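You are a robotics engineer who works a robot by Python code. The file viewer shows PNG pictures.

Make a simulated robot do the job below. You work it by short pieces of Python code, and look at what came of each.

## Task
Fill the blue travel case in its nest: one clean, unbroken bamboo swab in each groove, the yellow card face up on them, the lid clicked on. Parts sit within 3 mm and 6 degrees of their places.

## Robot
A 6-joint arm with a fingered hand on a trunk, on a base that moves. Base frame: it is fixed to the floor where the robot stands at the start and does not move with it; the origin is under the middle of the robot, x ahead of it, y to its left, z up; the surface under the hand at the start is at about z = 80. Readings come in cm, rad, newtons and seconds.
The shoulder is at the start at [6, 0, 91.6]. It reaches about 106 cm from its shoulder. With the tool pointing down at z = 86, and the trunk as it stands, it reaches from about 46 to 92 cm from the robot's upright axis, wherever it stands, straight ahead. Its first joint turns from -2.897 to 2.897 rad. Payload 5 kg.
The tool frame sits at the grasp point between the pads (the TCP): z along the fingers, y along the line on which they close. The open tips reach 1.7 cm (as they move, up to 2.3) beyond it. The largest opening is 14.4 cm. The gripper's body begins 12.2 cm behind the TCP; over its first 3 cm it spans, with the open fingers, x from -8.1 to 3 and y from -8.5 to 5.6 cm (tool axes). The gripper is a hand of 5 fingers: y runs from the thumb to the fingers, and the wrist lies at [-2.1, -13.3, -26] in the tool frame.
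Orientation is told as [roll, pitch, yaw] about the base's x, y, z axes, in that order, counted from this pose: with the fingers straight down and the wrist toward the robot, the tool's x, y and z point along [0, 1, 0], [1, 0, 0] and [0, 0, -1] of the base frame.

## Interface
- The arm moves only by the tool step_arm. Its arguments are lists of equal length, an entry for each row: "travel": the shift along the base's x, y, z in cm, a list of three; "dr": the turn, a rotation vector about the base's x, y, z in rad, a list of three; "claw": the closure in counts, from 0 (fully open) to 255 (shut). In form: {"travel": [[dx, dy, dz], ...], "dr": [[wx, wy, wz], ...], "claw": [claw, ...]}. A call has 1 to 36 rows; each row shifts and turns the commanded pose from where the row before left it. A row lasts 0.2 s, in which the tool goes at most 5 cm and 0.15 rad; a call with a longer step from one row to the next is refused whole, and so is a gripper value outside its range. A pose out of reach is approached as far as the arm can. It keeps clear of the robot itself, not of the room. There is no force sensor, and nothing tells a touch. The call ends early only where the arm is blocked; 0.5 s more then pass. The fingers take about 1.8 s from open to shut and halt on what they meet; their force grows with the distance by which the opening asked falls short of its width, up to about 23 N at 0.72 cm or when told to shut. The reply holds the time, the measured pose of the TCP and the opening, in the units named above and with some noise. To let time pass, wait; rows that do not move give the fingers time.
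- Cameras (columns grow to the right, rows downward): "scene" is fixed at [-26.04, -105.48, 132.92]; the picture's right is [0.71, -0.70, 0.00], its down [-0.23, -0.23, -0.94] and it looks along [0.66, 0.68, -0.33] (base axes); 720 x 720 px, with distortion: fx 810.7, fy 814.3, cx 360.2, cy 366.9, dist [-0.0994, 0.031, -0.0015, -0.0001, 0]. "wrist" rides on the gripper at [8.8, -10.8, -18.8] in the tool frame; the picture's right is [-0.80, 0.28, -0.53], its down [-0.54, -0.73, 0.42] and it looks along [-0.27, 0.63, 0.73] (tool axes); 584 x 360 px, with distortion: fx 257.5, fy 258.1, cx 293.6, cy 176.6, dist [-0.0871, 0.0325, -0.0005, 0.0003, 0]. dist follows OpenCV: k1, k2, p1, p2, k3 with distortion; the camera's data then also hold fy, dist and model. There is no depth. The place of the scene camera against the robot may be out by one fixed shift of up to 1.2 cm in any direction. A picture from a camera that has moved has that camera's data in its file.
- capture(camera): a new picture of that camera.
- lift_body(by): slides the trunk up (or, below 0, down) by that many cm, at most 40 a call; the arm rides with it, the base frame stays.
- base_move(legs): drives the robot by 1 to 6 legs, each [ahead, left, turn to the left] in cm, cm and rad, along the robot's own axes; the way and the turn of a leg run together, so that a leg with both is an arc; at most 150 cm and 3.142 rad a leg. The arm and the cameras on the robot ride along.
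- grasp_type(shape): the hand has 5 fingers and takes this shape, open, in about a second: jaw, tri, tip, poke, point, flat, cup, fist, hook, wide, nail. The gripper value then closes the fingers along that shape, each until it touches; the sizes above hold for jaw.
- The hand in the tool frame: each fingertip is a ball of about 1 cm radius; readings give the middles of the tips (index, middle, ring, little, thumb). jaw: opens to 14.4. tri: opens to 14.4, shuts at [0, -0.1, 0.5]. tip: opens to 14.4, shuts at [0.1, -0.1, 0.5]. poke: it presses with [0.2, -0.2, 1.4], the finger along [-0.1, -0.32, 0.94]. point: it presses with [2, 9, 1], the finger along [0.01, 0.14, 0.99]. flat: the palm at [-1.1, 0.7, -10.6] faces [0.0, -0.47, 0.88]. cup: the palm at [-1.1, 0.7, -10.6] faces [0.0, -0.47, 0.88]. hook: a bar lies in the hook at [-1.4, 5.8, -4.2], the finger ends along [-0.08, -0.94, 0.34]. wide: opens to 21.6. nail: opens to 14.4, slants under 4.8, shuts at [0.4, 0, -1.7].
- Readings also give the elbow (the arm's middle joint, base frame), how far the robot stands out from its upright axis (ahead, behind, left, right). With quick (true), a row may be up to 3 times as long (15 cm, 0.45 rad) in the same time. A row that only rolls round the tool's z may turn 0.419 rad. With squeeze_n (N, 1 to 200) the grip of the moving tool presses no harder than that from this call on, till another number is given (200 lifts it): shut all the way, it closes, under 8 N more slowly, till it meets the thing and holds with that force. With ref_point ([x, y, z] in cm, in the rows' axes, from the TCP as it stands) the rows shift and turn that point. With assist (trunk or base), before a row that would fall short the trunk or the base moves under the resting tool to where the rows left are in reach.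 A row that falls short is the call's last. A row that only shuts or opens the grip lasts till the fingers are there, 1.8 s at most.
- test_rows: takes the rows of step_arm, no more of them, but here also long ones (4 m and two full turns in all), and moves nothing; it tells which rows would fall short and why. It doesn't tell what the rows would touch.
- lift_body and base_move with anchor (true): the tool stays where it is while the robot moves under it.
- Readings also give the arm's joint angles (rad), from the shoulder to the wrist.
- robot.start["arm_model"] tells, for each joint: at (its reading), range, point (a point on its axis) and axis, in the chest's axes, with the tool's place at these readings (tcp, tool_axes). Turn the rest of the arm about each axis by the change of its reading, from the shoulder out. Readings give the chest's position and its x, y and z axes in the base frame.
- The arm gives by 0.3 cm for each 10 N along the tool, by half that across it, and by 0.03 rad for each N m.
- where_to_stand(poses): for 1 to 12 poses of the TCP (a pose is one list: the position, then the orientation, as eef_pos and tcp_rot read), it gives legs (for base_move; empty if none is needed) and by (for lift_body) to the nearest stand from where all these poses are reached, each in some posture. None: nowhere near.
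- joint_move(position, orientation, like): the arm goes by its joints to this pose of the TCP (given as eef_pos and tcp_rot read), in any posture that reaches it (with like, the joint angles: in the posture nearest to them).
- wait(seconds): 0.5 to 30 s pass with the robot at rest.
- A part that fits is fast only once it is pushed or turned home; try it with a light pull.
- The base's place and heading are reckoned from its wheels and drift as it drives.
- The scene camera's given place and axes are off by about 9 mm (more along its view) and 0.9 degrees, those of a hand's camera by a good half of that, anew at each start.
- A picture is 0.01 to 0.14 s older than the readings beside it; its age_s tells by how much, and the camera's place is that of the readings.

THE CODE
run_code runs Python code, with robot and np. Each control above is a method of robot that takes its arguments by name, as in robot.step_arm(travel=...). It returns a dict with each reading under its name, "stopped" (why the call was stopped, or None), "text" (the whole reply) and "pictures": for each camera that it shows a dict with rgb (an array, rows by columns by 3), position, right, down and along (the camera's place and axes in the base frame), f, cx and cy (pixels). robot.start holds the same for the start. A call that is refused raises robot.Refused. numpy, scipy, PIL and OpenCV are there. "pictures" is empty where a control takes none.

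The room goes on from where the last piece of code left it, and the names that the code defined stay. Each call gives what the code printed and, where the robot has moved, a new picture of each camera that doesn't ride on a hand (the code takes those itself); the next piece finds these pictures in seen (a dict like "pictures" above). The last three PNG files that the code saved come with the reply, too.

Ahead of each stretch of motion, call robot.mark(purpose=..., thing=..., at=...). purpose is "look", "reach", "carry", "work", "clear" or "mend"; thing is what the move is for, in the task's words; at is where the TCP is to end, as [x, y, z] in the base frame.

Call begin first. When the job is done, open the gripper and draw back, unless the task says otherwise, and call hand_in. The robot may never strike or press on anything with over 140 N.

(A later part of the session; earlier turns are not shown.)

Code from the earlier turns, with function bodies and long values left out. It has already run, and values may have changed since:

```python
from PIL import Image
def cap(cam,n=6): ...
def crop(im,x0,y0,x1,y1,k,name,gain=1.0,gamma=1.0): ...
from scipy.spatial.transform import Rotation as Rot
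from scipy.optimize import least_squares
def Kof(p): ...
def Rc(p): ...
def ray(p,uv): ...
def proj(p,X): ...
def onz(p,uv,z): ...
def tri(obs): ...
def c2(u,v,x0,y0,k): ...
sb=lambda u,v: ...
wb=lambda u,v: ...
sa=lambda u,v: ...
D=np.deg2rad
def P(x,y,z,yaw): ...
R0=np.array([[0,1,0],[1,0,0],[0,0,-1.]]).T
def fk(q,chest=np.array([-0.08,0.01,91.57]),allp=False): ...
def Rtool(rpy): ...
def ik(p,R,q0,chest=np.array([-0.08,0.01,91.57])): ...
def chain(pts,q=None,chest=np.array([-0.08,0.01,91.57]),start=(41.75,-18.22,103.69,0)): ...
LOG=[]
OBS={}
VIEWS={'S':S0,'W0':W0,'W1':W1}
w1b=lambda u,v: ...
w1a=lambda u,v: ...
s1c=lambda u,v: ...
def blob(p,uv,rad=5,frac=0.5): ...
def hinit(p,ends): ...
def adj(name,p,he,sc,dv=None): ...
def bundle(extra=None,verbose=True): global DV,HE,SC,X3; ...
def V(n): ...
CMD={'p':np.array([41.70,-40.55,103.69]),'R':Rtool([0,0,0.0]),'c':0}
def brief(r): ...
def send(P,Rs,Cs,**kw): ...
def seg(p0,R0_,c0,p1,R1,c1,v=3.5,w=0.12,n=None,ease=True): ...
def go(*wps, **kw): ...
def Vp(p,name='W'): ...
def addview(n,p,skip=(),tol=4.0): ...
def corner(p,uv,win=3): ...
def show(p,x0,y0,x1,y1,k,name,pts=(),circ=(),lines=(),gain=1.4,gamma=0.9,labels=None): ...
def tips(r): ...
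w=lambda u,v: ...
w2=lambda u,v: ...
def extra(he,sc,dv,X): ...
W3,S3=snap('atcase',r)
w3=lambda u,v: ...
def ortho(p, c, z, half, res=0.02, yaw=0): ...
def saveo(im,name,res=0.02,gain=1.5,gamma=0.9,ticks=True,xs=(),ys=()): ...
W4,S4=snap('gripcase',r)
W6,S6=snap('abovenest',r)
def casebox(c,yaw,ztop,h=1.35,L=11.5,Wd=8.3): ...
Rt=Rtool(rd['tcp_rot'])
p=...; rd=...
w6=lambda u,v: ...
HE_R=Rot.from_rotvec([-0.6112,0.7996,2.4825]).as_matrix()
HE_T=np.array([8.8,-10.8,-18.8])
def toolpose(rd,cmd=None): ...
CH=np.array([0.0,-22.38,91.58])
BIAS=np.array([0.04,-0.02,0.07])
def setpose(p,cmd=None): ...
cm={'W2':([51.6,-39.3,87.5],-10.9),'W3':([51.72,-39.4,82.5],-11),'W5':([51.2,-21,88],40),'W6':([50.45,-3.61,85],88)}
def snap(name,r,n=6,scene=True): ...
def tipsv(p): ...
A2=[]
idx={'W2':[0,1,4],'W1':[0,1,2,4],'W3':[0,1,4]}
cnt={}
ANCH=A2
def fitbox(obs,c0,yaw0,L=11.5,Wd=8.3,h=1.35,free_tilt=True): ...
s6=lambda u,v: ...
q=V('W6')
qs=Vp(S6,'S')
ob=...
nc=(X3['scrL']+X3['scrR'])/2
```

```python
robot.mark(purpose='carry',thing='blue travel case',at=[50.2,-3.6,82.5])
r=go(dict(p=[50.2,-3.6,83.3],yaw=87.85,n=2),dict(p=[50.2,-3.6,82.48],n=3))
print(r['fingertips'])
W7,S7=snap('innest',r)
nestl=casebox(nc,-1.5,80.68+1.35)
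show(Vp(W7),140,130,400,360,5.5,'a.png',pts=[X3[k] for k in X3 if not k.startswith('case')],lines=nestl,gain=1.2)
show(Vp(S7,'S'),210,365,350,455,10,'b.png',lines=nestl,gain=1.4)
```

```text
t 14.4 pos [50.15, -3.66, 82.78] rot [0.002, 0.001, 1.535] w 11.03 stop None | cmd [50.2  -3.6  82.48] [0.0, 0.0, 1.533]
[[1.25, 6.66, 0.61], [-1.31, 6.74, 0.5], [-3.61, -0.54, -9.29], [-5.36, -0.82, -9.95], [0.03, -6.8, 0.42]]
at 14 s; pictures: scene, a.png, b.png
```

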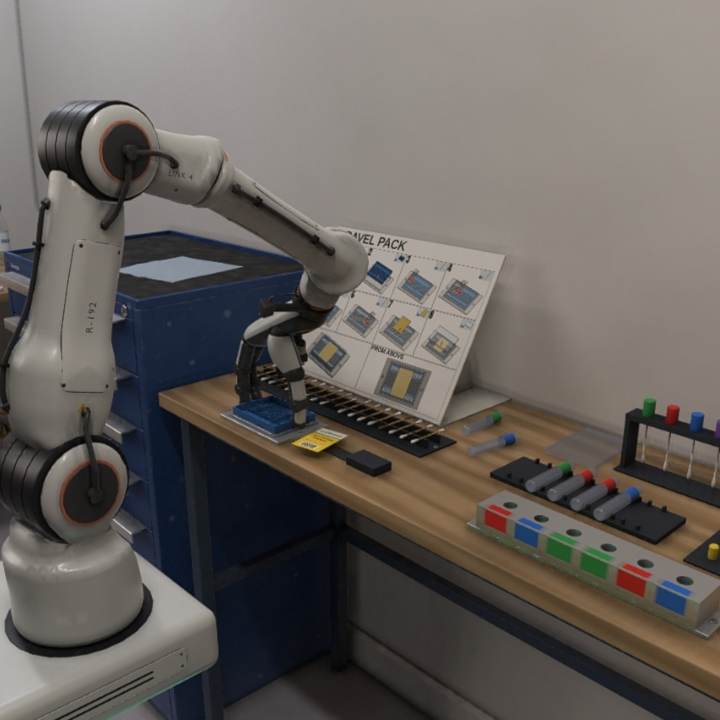

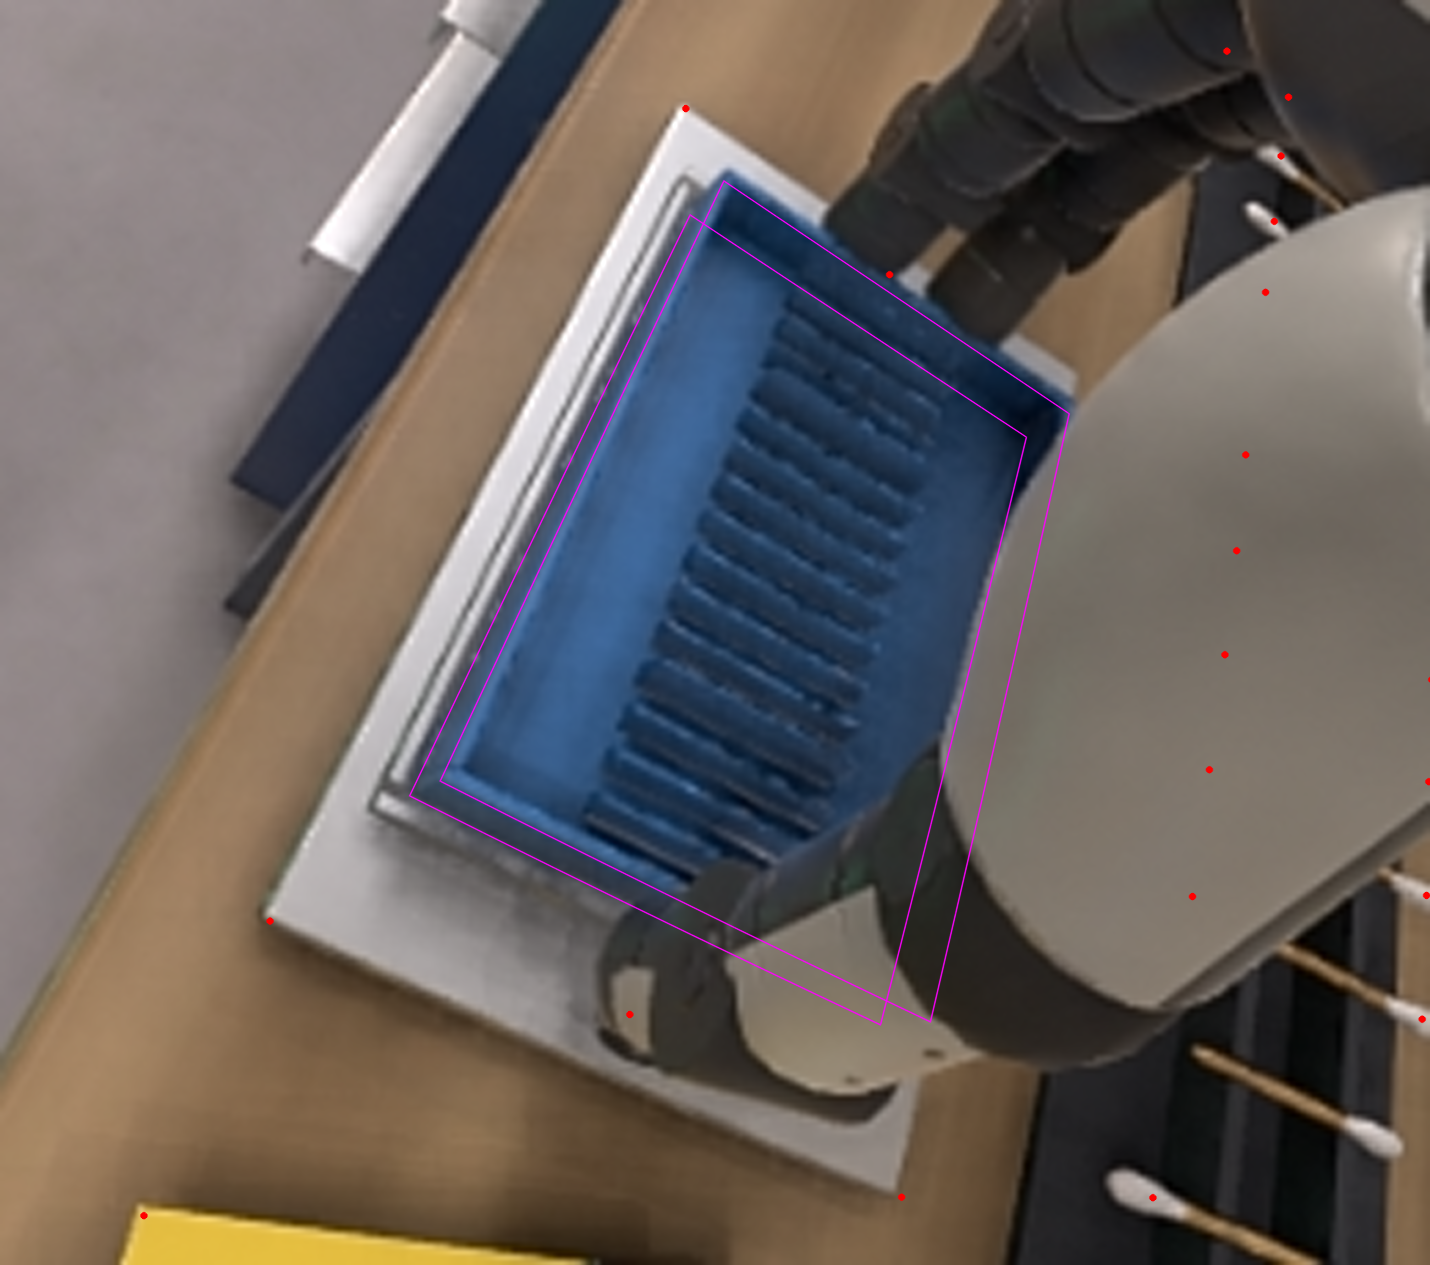

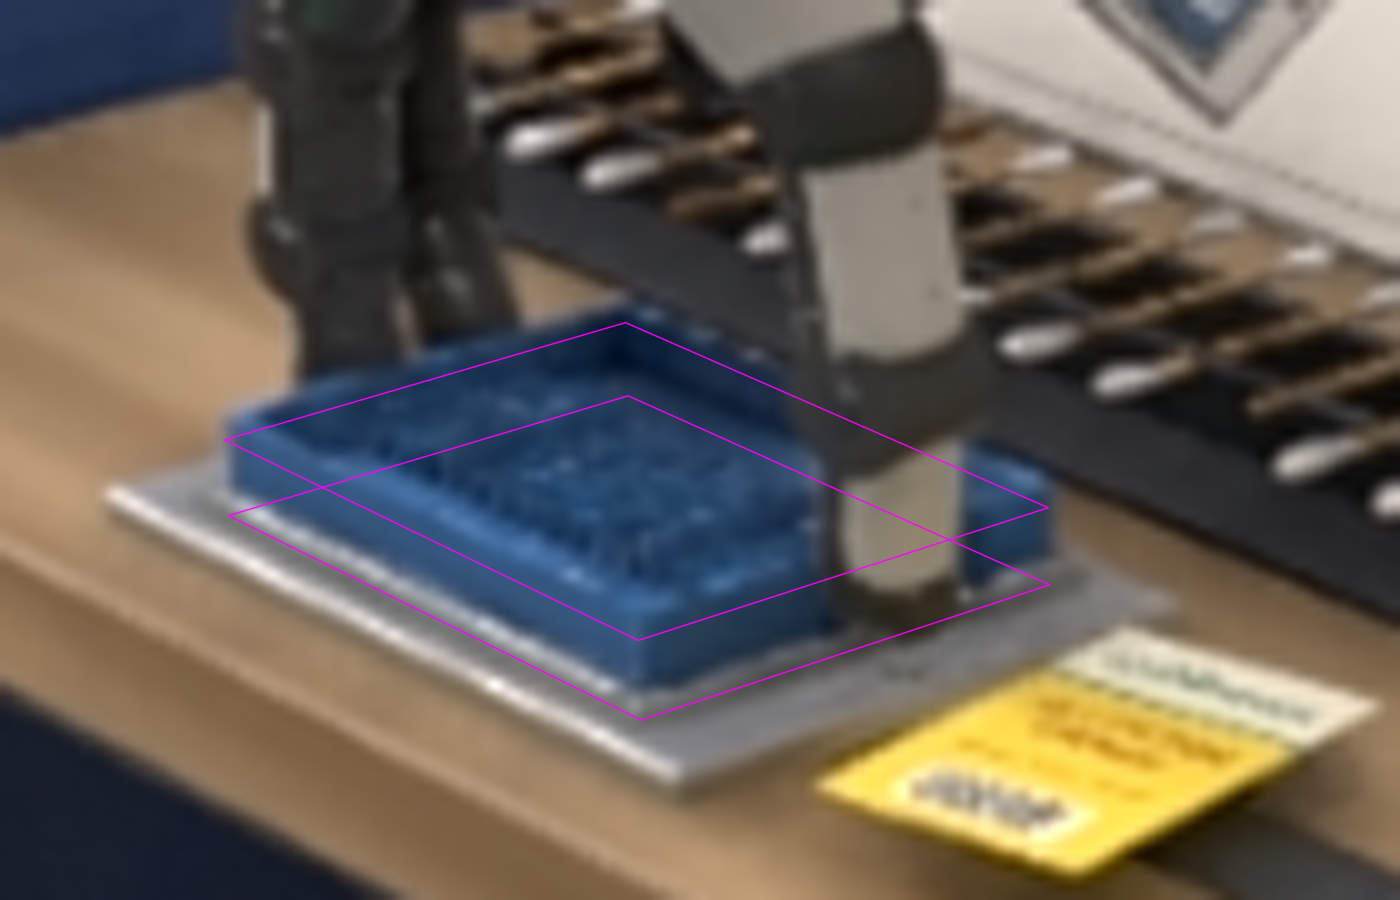

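```python
robot.mark(purpose='clear',thing='blue travel case',at=[51.5,-1.5,88])
r=go(dict(p=[50.2,-3.6,82.66],c=22,n=1),dict(n=2),dict(p=[50.2,-3.6,85.0],v=1.5),dict(p=[51.5,-1.5,88],yaw=88.5,v=2.5))
W8,S8=snap('released',r)
show(Vp(W8),120,130,380,360,5.5,'a.png',pts=[X3[k] for k in X3 if not k.startswith('case')],lines=nestl,gain=1.2)
show(Vp(S8,'S'),210,365,350,455,10,'b.png',lines=nestl,gain=1.4)
```

```text
t 16.2 pos [51.57, -1.64, 88.05] rot [0.002, 0.002, 1.545] w 12.93 stop None | cmd [51.5 -1.5 88. ] [0.0, 0.0, 1.545]
at 16 s; pictures: scene, a.png, b.png
```

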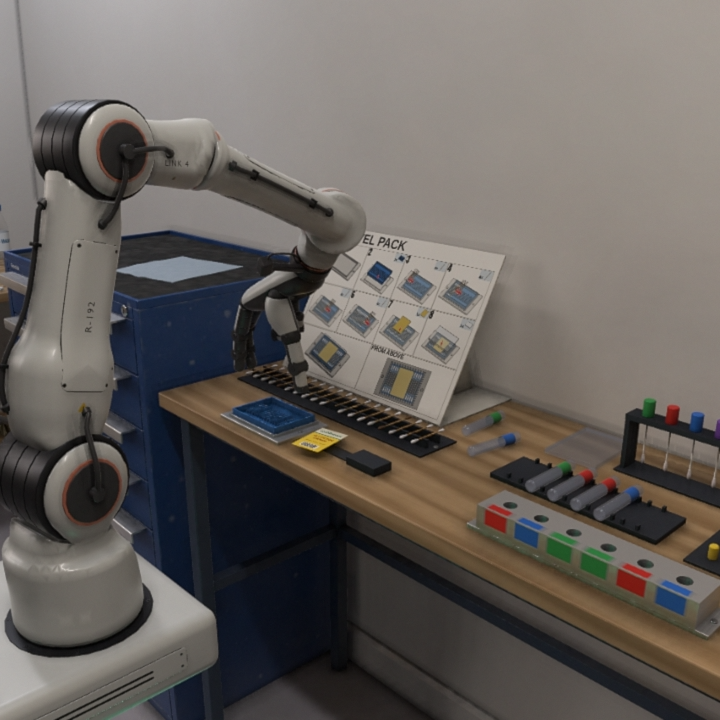

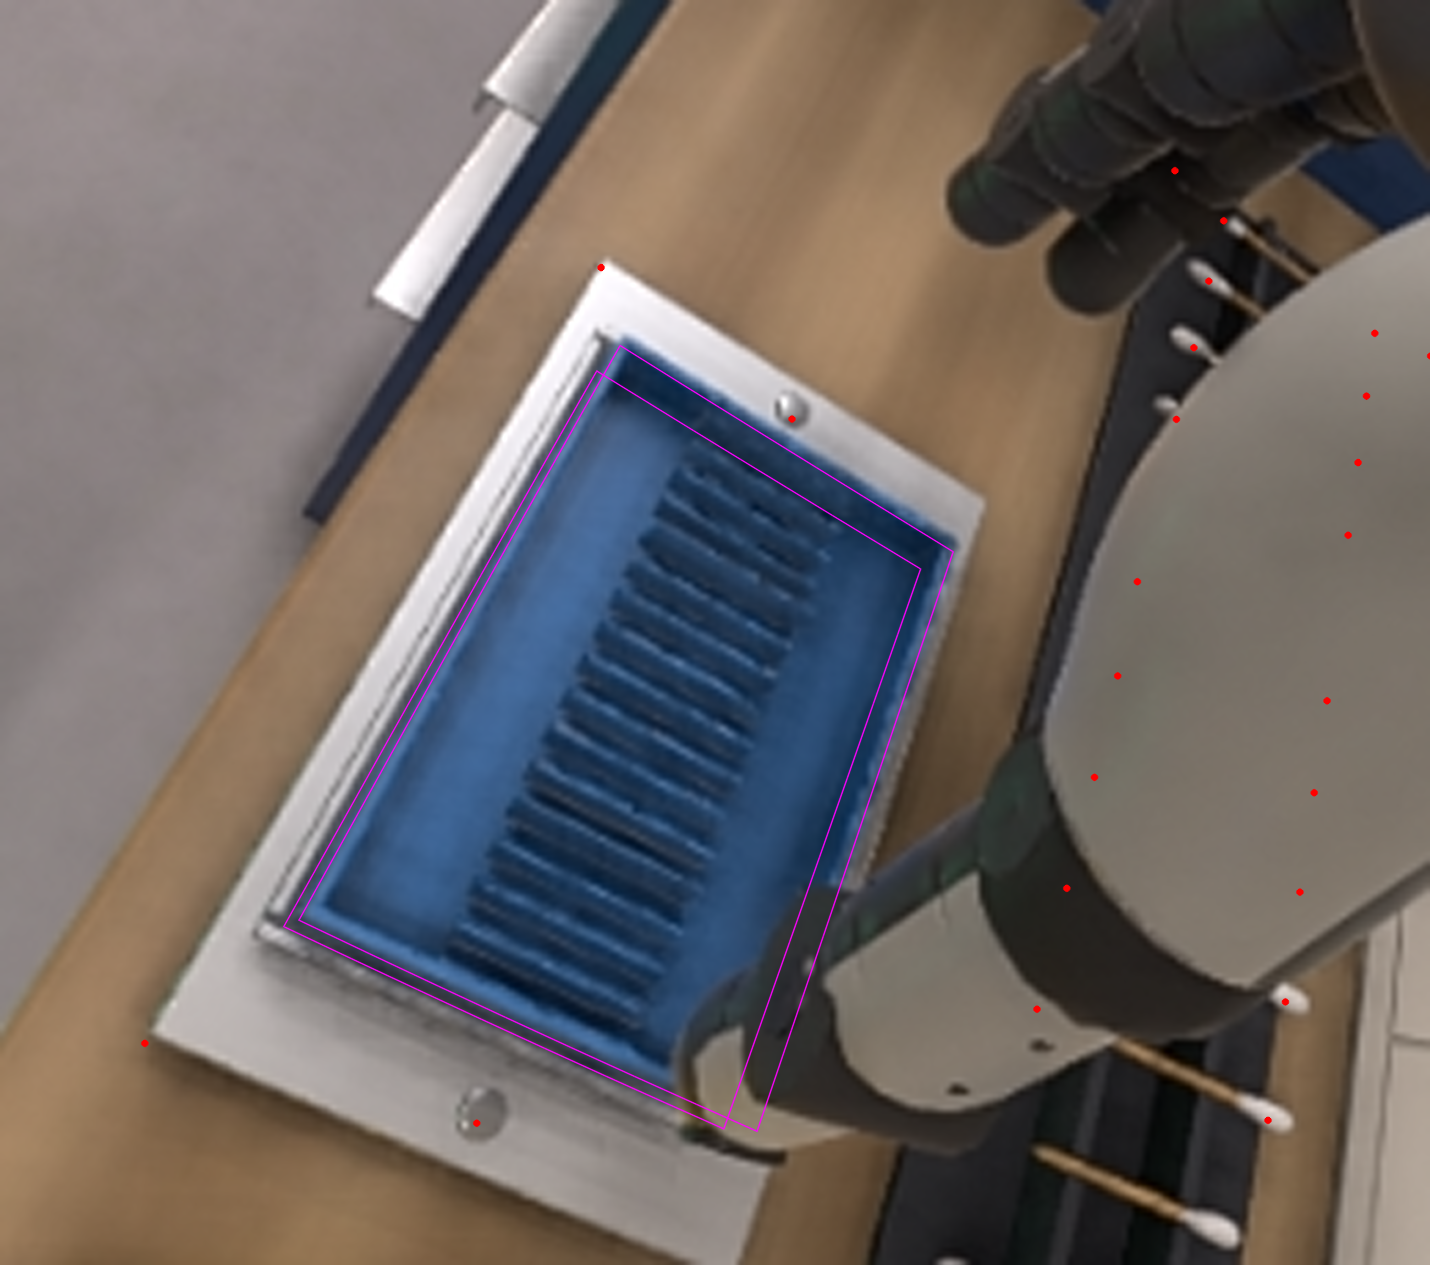

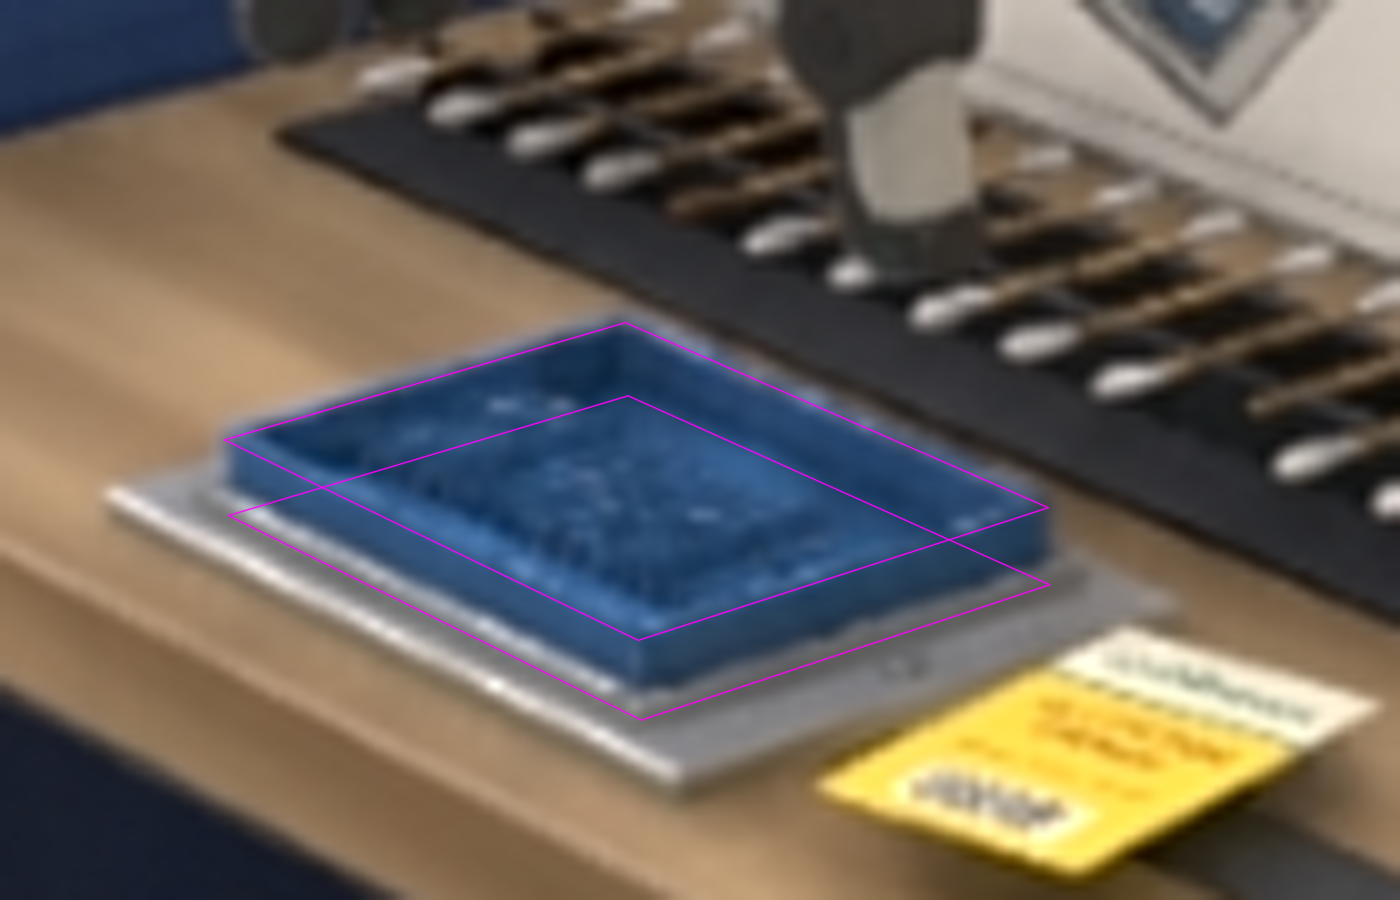

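```python
w8=lambda u,v:c2(u,v,120,130,5.5); w7=lambda u,v:c2(u,v,140,130,5.5)
VIEWS['W8']=W8
OBS['W8']={'nestFL':w8(606,257),'nestFR':w8(150,1031),'nestBL':w8(986,501),'scrL':w8(791,408),'scrR':w8(481,1113),'s10b':blob(W8,w8(1265,1112),9),
 'kFL':w8(622,337),'kFR':w8(303,910),'kBL':w8(960,543)}
OBS['W5']['nestBL']=c2(510,352,110,0,5); OBS['W0']['nestBL']=wb(380,458)
OBS['S'].update({'kFL':s6(222,433),'kFR':s6(637,628),'kBL':s6(627,312),'kBR':s6(1052,497)})
bundle(extra)
for k in ('kFL','kFR','kBL','nestFL','nestFR','nestBL','nestBR','scrL','scrR'): print(k,X3[k])
q=V('W8');qs=V('S')
ob=[(q,(-1,1,0),OBS['W8']['kFL'],.4),(q,(-1,-1,0),OBS['W8']['kFR'],.4),(q,(1,1,0),OBS['W8']['kBL'],.4)]+[(qs,s,OBS['S'][k],.5) for k,s in(('kFL',(-1,1,0)),('kFR',(-1,-1,0)),('kBL',(1,1,0)),('kBR',(1,-1,0)))]
KB=fitbox(ob,[50.3,-3.6,82.2],-1.5)
saveo(ortho(q,KB,KB[2]-0.55,(5,7),0.0125,np.rad2deg(KB[3])),'c.png',res=0.0125,gain=2.2,ys=np.arange(-5.6,5.7,0.7))
robot.mark(purpose='reach',thing='bamboo swab',at=[62.4,15.75,84])
r=robot.grasp_type(shape='nail'); print(r['text']); CMD['c']=0
r=go(dict(p=[62.4,15.75,85.0],yaw=88.6,c=228,n=8))
print(r['text'])
W9,S9=snap('nail',r)
tp=tipsv(W9)
show(Vp(W9),220,140,380,320,7,'a.png',pts=[X3[k] for k in X3 if not k.startswith('case')],circ=[(t,.88) for t in tp[[0,4]]],gain=1.8)
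show(Vp(S9,'S'),220,310,320,400,12,'b.png',circ=[(t,.88) for t in tp[[0,4]]],gain=1.8)
```

```text
HE [0.22 0.51 0.14] [0.77 0.17 0.04] sd [0.06 0.06 0.05] [0.13 0.11 0.1 ]
SC [ 0.42  2.58 -1.64] [ 0.7  -0.36 -0.26]
S 58 rms 0.27 
W0 48 rms 0.19 (array([ 0.02, -0.22,  0.04]), array([ 0.03, -0.1 , -0.03]))
W1 42 rms 0.18 (array([ 0.01, -0.01,  0.06]), array([ 0.21, -0.14, -0.01]))
W2 22 rms 0.17 (array([-0.01,  0.02, -0.03]), array([-0.03,  0.03,  0.06]))
W3 14 rms 0.24 (array([-0.01,  0.02, -0.07]), array([0.  , 0.14, 0.04]))
W5 29 rms 0.24 (array([-0.  ,  0.01,  0.02]), array([-0.05, -0.03, -0.05]))
W6 7 rms 0.2 (array([ 0.02, -0.  , -0.04]), array([0.02, 0.02, 0.01]))
W8 9 rms 0.19 (array([ 0.01, -0.1 , -0.02]), array([-0.05, -0.04, -0.01]))
pt sd [0.08 0.07 0.08]
kFL [46.23  2.24 82.14]
kFR [45.96 -9.25 82.23]
kBL [54.62  2.07 82.18]
nestFL [45.33  4.53 80.68]
nestFR [ 44.98 -11.36  80.61]
nestBL [55.68  4.29 80.7 ]
nestBR [ 55.37 -11.59  80.6 ]
scrL [50.42  3.57 80.9 ]
scrR [ 50.09 -10.72  80.89]
box [50.26 -3.61 82.2 ] [-1.49 -0.13 -0.45] res [ 0.7 -0.  -0.   0.2 -0.8  0.   0.6 -0.2  0.3  0.5 -0.3 -0.1 -0.8 -0.5 -0.1 -0.3]
clock: 17.1
eef_pos: [51.57, -1.64, 88.04]
tcp_rot: [0.0, 0.0, 1.543]
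width: 14.18
shape: nail
fingertips: [[0.28, 7.98, 0.44], [-1.25, -0.46, -6.27], [-3.51, -0.97, -7.86], [-5.06, -1.07, -8.75], [0.0, -8.33, 0.29]]
joint angles: [-0.154, 0.127, 0.0, 1.834, 0.319, 1.365, -2.063]
elbow: [14.06, -20.95, 126.11]
trunk travel left (down, up): [-32.5, 26.5]
robot x, y, heading: [-0.05, -22.11, -0.001]
stands out: [60.5, 31.9, 31.9, 31.9]
chest position: [-0.02, -22.25, 91.6]
chest axes: [[1.0, -0.0016, -0.0008], [0.0016, 1.0, -0.0007], [0.0008, 0.0007, 1.0]]
t 19.2 pos [62.31, 15.68, 84.98] rot [0.003, 0.003, 1.545] w 2.75 stop None | cmd [62.4  15.75 85.  ] [0.0, 0.0, 1.546]
clock: 19.2
eef_pos: [62.31, 15.68, 84.98]
tcp_rot: [0.003, 0.003, 1.545]
width: 2.75
shape: nail
fingertips: [[0.35, 2.02, -1.48], [-1.32, -0.53, -6.61], [-3.51, -0.97, -7.86], [-5.06, -1.07, -8.75], [0.36, -2.6, -1.66]]
joint angles: [-0.401, 0.581, 0.0, 1.274, 0.305, 1.286, -1.759]
elbow: [27.07, -13.48, 119.15]
joints allow a turn about the tool's z of: [2.967, -0.698]
trunk travel left (down, up): [-32.5, 26.5]
robot x, y, heading: [-0.05, -22.11, -0.001]
stands out: [71.4, 31.9, 46.2, 31.9]
chest position: [0.06, -22.21, 91.62]
chest axes: [[1.0, -0.0016, -0.0014], [0.0016, 1.0, -0.0013], [0.0014, 0.0013, 1.0]]
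at 19 s; pictures: scene, c.png, a.png, b.png
```

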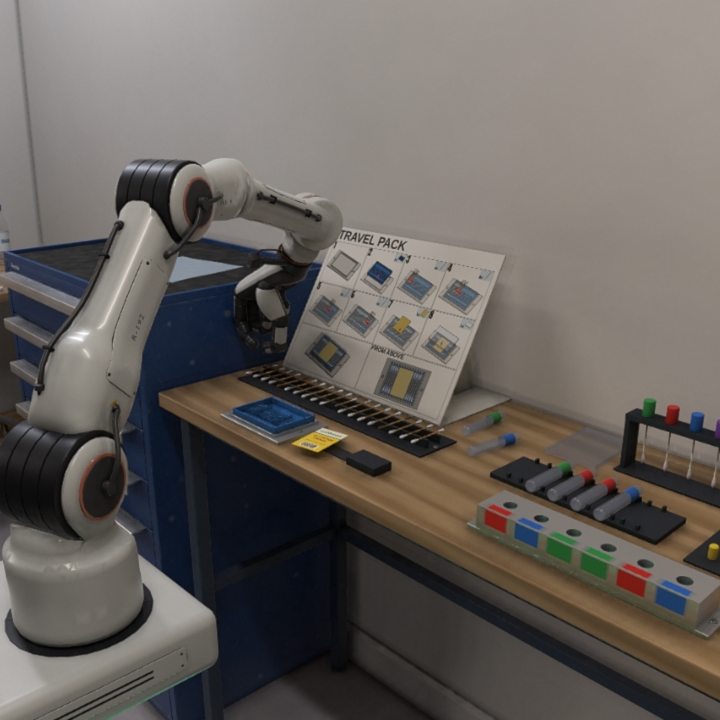

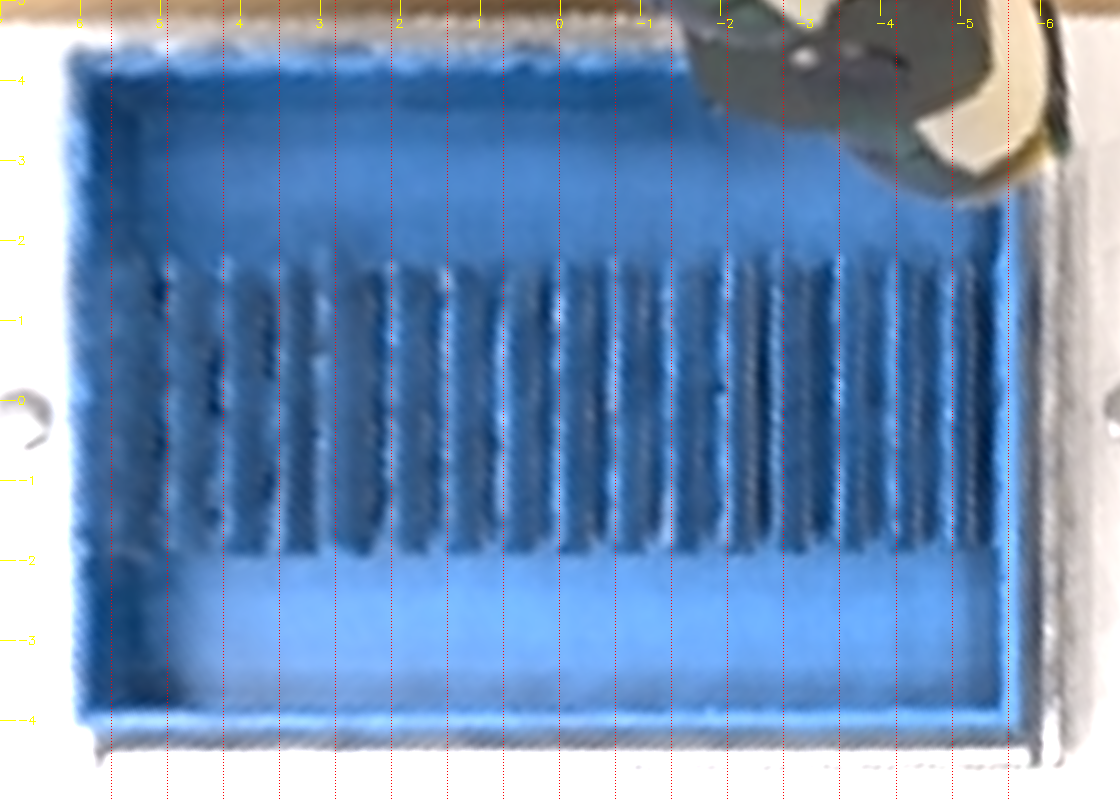

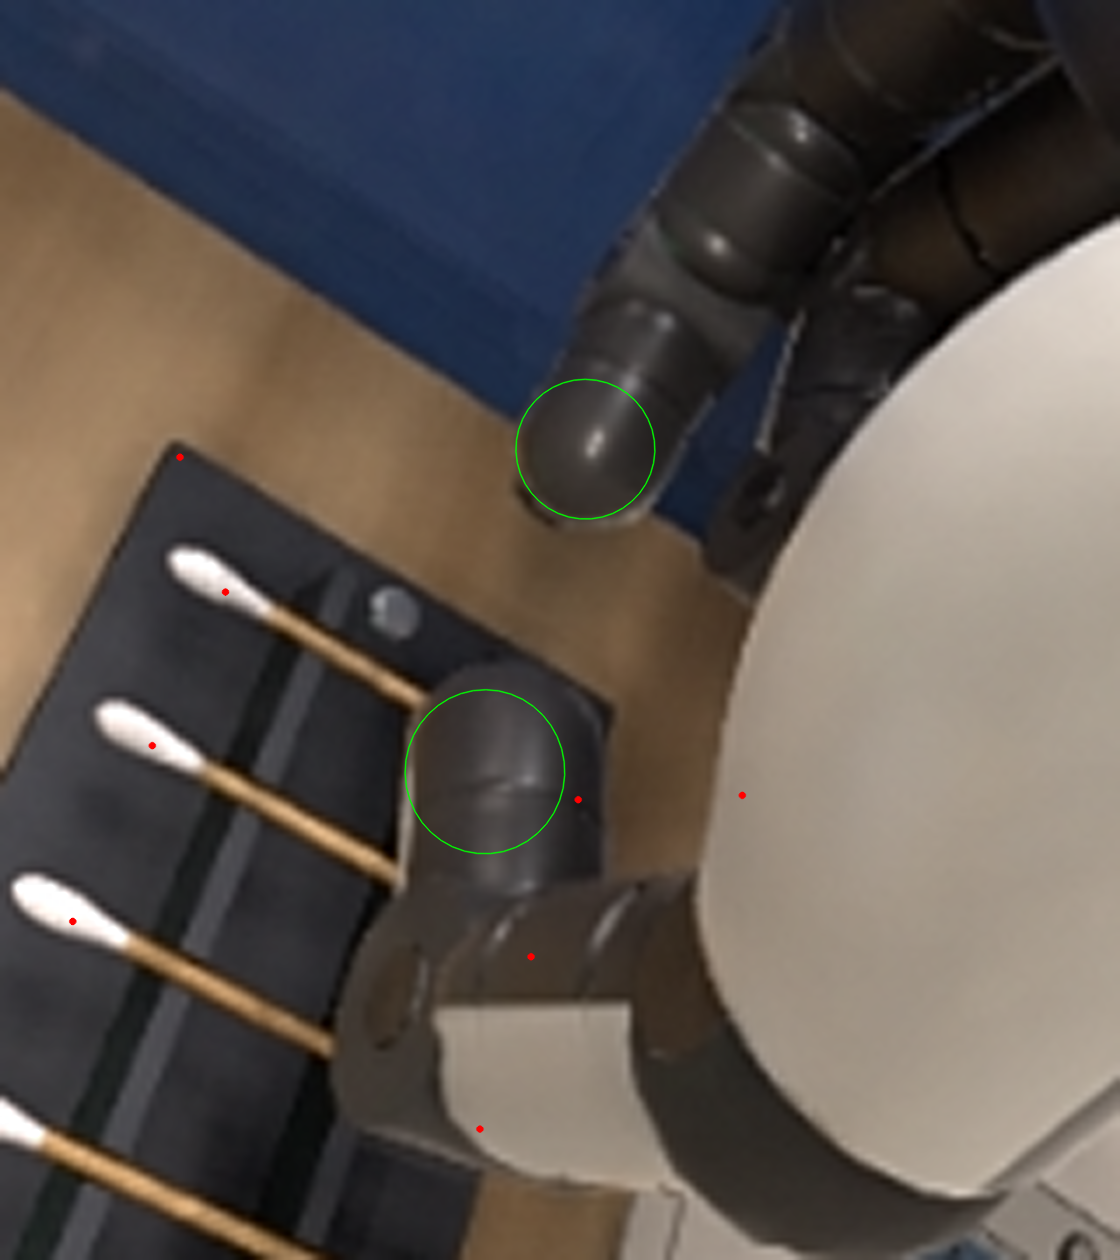

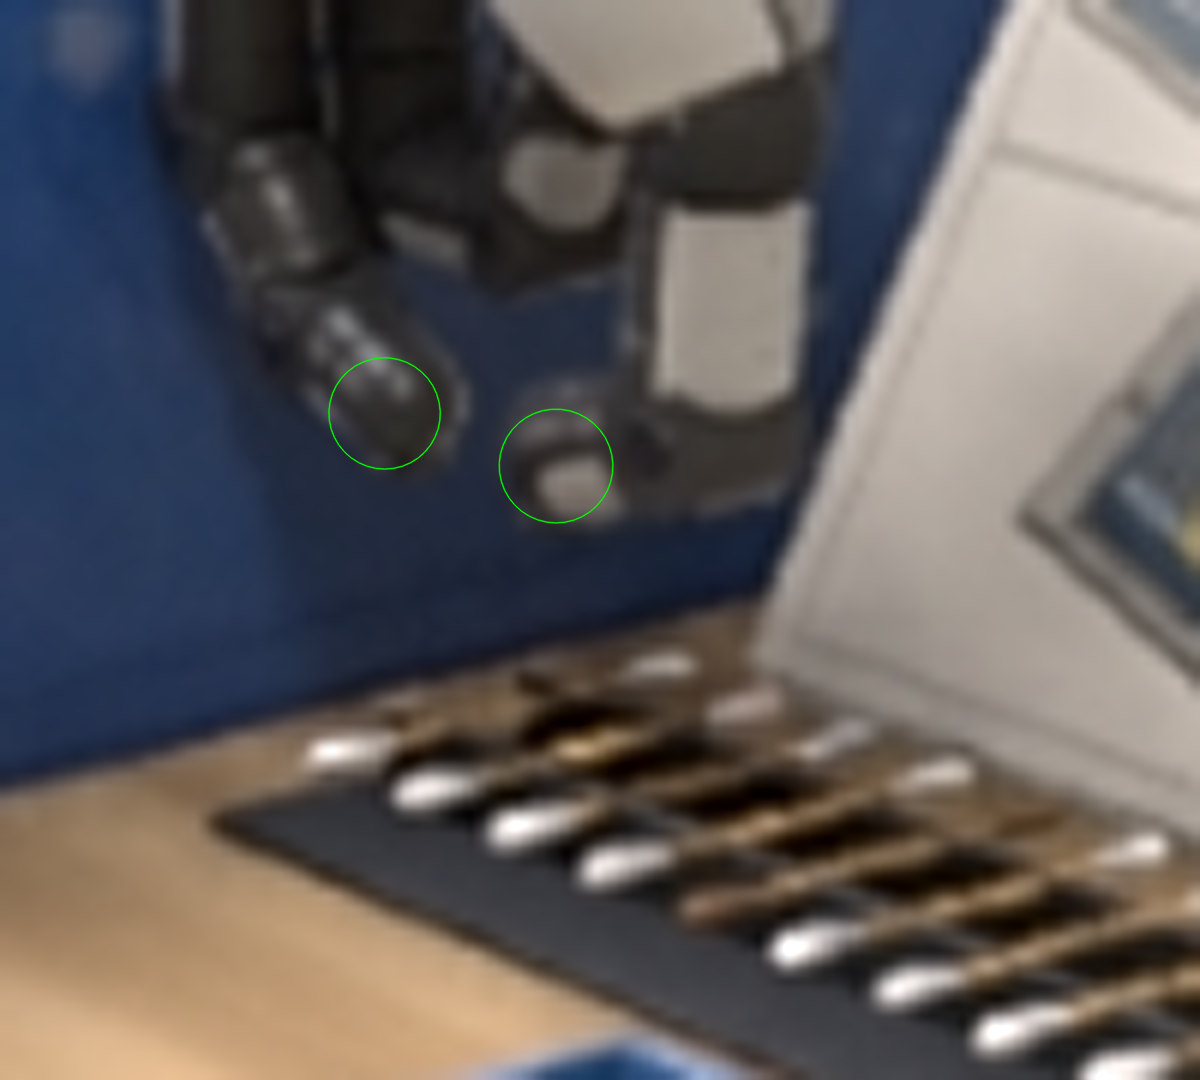

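```python
t=robot.test_rows(travel=[[0,0,0]],dr=[[0,0,0]],claw=[228]);print(t['text'])
ft=np.array(t['fingertips at the last pose, as now bent (base frame)']);print((ft-W9['tp'])@W9['tR'])
Wn=cap('wrist',10);Sn=cap('scene',12)
crop(Wn['f32'],270,175,345,275,12,'a.png',2.6,0.9)
crop(Sn['f32'],228,305,300,365,18,'b.png',2.6,0.9)
crop(Wn['f32'],0,0,584,360,2.5,'c.png',1.5,0.9)
```

```text
every row is in reach
fingertips at the last pose, as now bent (base frame): [[62.1, 17.6, 86.7], [63.7, 15.0, 91.8], [65.9, 14.6, 93.0], [67.5, 14.4, 93.9], [62.0, 13.5, 86.8]]
[[ 0.33  1.88 -1.68]
 [-1.33 -0.68 -6.78]
 [-3.54 -1.03 -7.98]
 [-5.14 -1.19 -8.88]
 [ 0.32 -2.22 -1.77]]
at 19 s; pictures: scene, a.png, b.png, c.png
```

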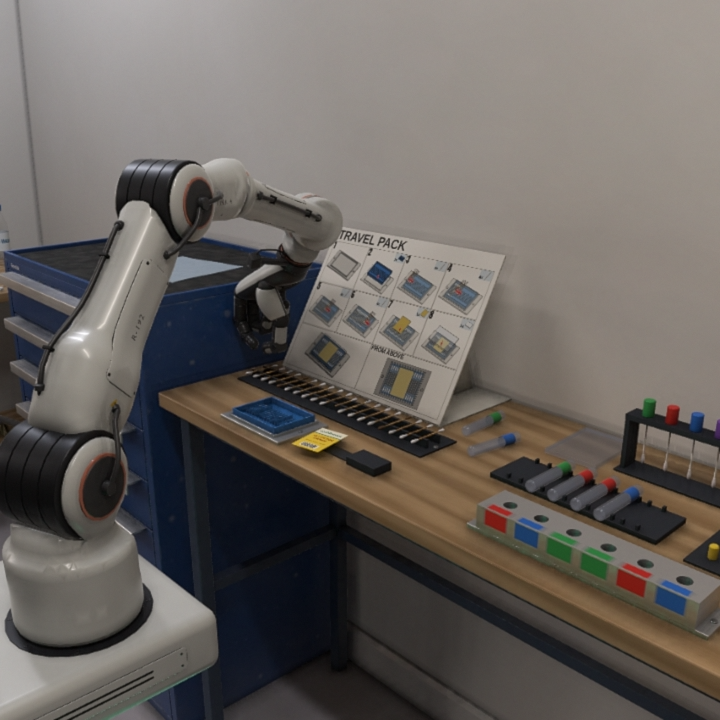

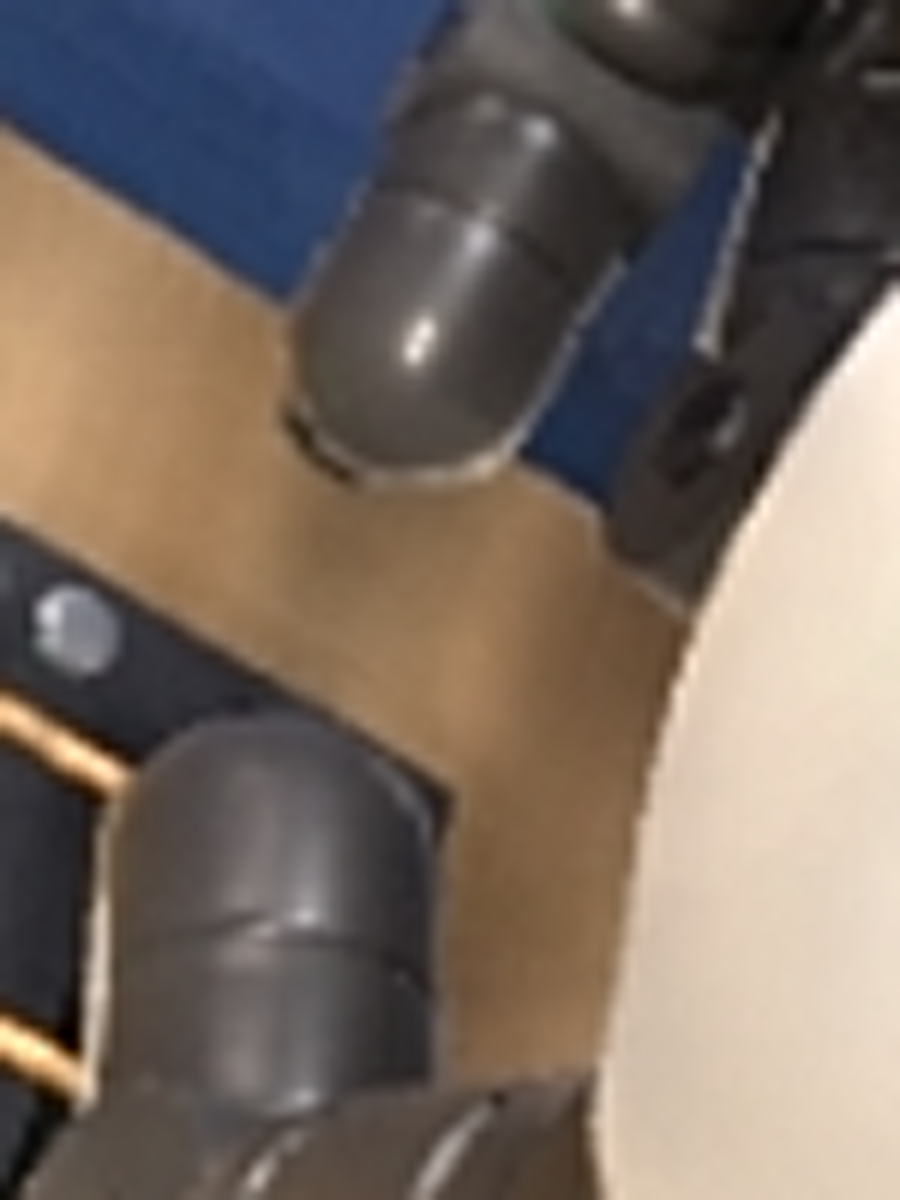

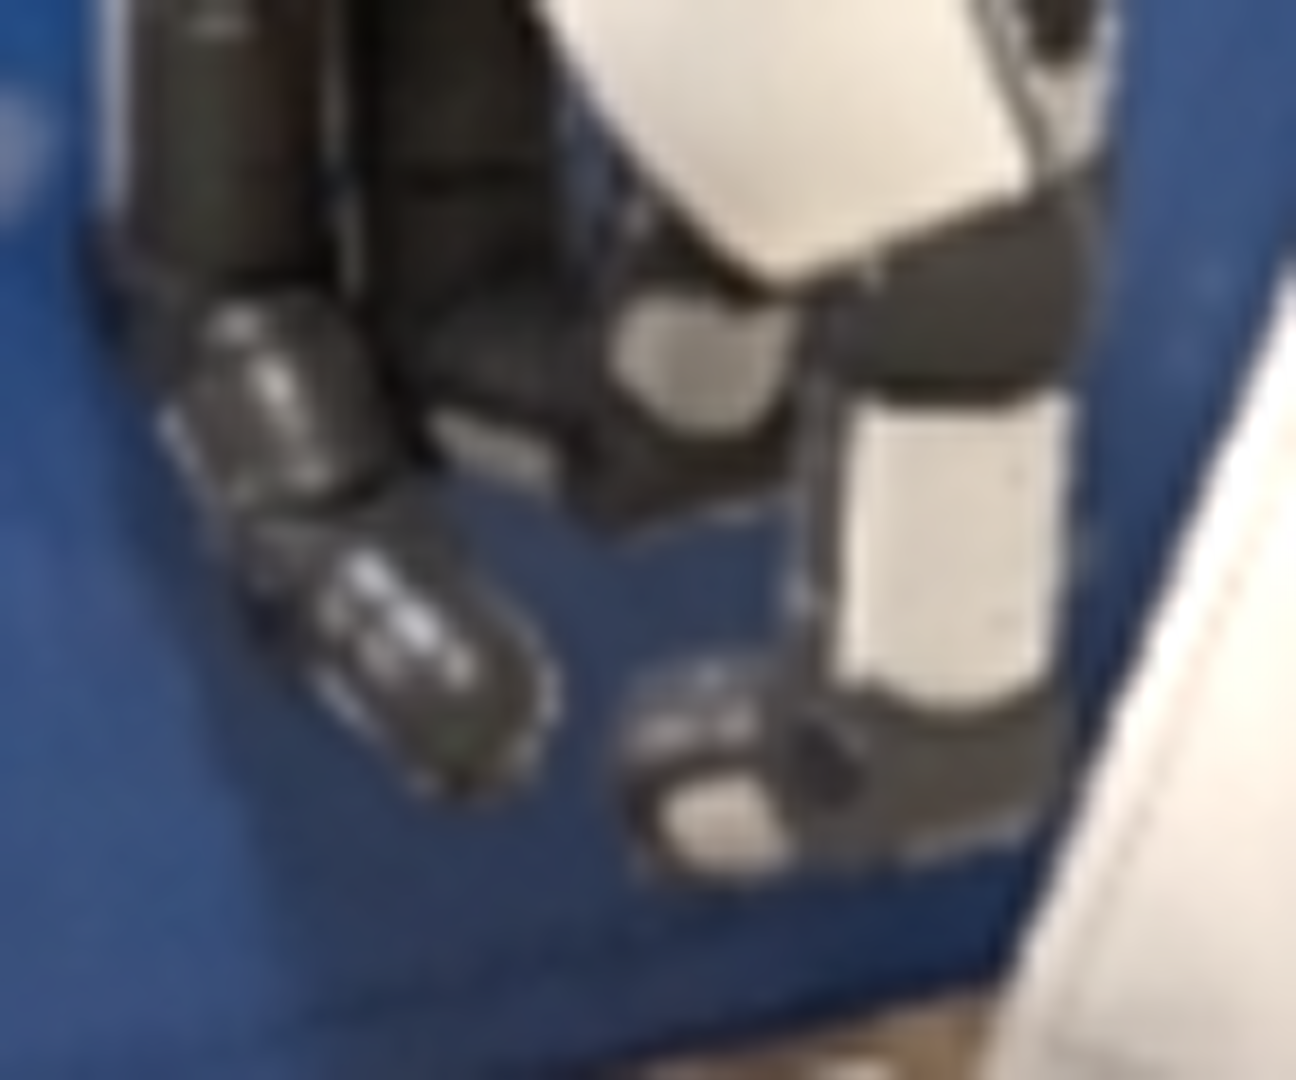

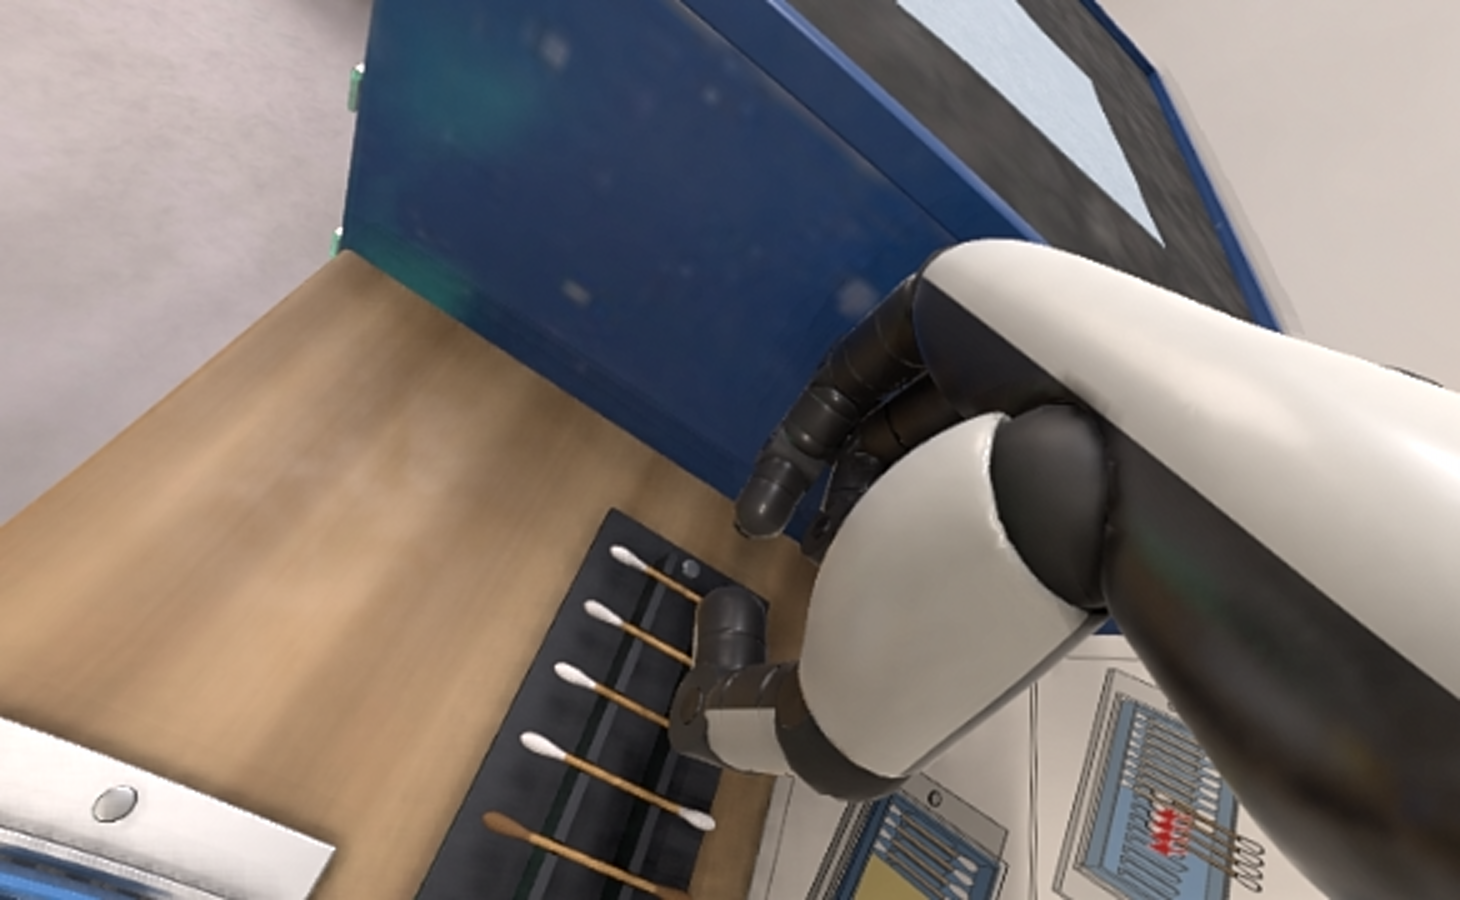

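```python
addview('W9',W9,skip=('s1b','s2b','s3b'))
OBS['W9'].update({'rackFL':c2(174,438,220,140,7),'nestBL':w(335,848),'scrL':w(115,803)})
print(OBS['W9'].keys())
bundle(extra)
q=V('W9')
print('table edge',onz(q,[w(345,250),w(560,385),w(730,497)],80.2))
print('cab top',tri([(q,w(1152,68)),(V('W6'),w(1176,78))]))
sc_=lambda i:(X3['s%df'%i]+X3['s%db'%i])/2
for i in (1,2,3,4,6,7,8,9,10,12,13,14,15,17,18,19):
    d=X3['s%db'%i]-X3['s%df'%i];print(i,sc_(i),round(np.linalg.norm(d),2),round(np.rad2deg(np.arctan2(d[1],d[0])),1))
c=sc_(3)
Image.fromarray(np.hstack([saveo(ortho(V(n),cc_,81.95,(5,6),0.02,-1.4),None,gain=3) for n,cc_ in(('W9',sc_(2)),('W3',sc_(17)))])).save('a.png')
Image.fromarray(np.hstack([saveo(ortho(V(n),cc_,81.95,(5,6),0.02,-1.4),None,gain=3) for n,cc_ in(('W7' if 'W7' in VIEWS else 'W6',sc_(10)),('W2',sc_(17)))])).save('b.png')
crop(W3['f32'],60,20,230,160,8,'c.png',2.5,0.8)
```

```text
dict_keys(['s1f', 's2f', 's3f', 's4b', 's4f', 'rackFL', 'nestBL', 'scrL'])
HE [0.23 0.54 0.12] [ 0.89  0.12 -0.03] sd [0.06 0.06 0.05] [0.12 0.11 0.09]
SC [ 0.51  2.37 -1.72] [ 0.75 -0.48 -0.33]
S 58 rms 0.29 
W0 48 rms 0.2 (array([-0.04, -0.24,  0.06]), array([ 0.02, -0.09, -0.04]))
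W1 42 rms 0.18 (array([ 0.  , -0.02,  0.07]), array([ 0.18, -0.13, -0.02]))
W2 22 rms 0.17 (array([-0.01,  0.02, -0.02]), array([-0.02,  0.02,  0.05]))
W3 14 rms 0.24 (array([-0.  ,  0.02, -0.06]), array([0.  , 0.13, 0.03]))
W5 29 rms 0.23 (array([-0.  ,  0.01,  0.02]), array([-0.06, -0.03, -0.03]))
W6 7 rms 0.19 (array([-0.  ,  0.02, -0.04]), array([ 0.04,  0.02, -0.01]))
W8 9 rms 0.21 (array([-0.02, -0.07, -0.01]), array([-0.04, -0.02, -0.01]))
W9 8 rms 0.24 (array([ 0.05, -0.04, -0.01]), array([-0.02, -0.01,  0.06]))
pt sd [0.07 0.06 0.08]
table edge [[43.99 22.25 80.2 ]
 [54.12 22.36 80.2 ]
 [63.48 22.15 80.2 ]]
cab top (array([84.47, 81.8 , 97.57]), [array([ 0., -0.]), array([-0.,  0.])])
1 [62.64 15.87 81.94] 6.15 -1.0
2 [62.6  13.48 81.93] 6.1 -1.3
3 [62.54 11.09 81.94] 6.09 -0.9
4 [62.52  8.68 81.93] 6.12 -1.2
6 [62.38  3.88 81.93] 6.15 -1.4
7 [62.36  1.48 81.93] 6.07 -1.3
8 [62.31 -0.92 81.93] 6.04 -1.2
9 [62.26 -3.33 81.93] 6.1 -1.1
10 [62.2  -5.73 81.93] 6.09 -1.3
12 [ 62.1  -10.53  81.94] 6.08 -1.1
13 [ 62.03 -12.9   81.93] 6.11 -1.2
14 [ 62.01 -15.31  81.93] 6.1 -1.1
15 [ 61.96 -17.72  81.93] 6.1 -1.1
17 [ 61.86 -22.52  81.93] 6.08 -1.2
18 [ 61.81 -24.92  81.93] 6.08 -1.1
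19 [ 61.77 -27.33  81.93] 6.11 -1.2
at 19 s; pictures: a.png, b.png, c.png
```

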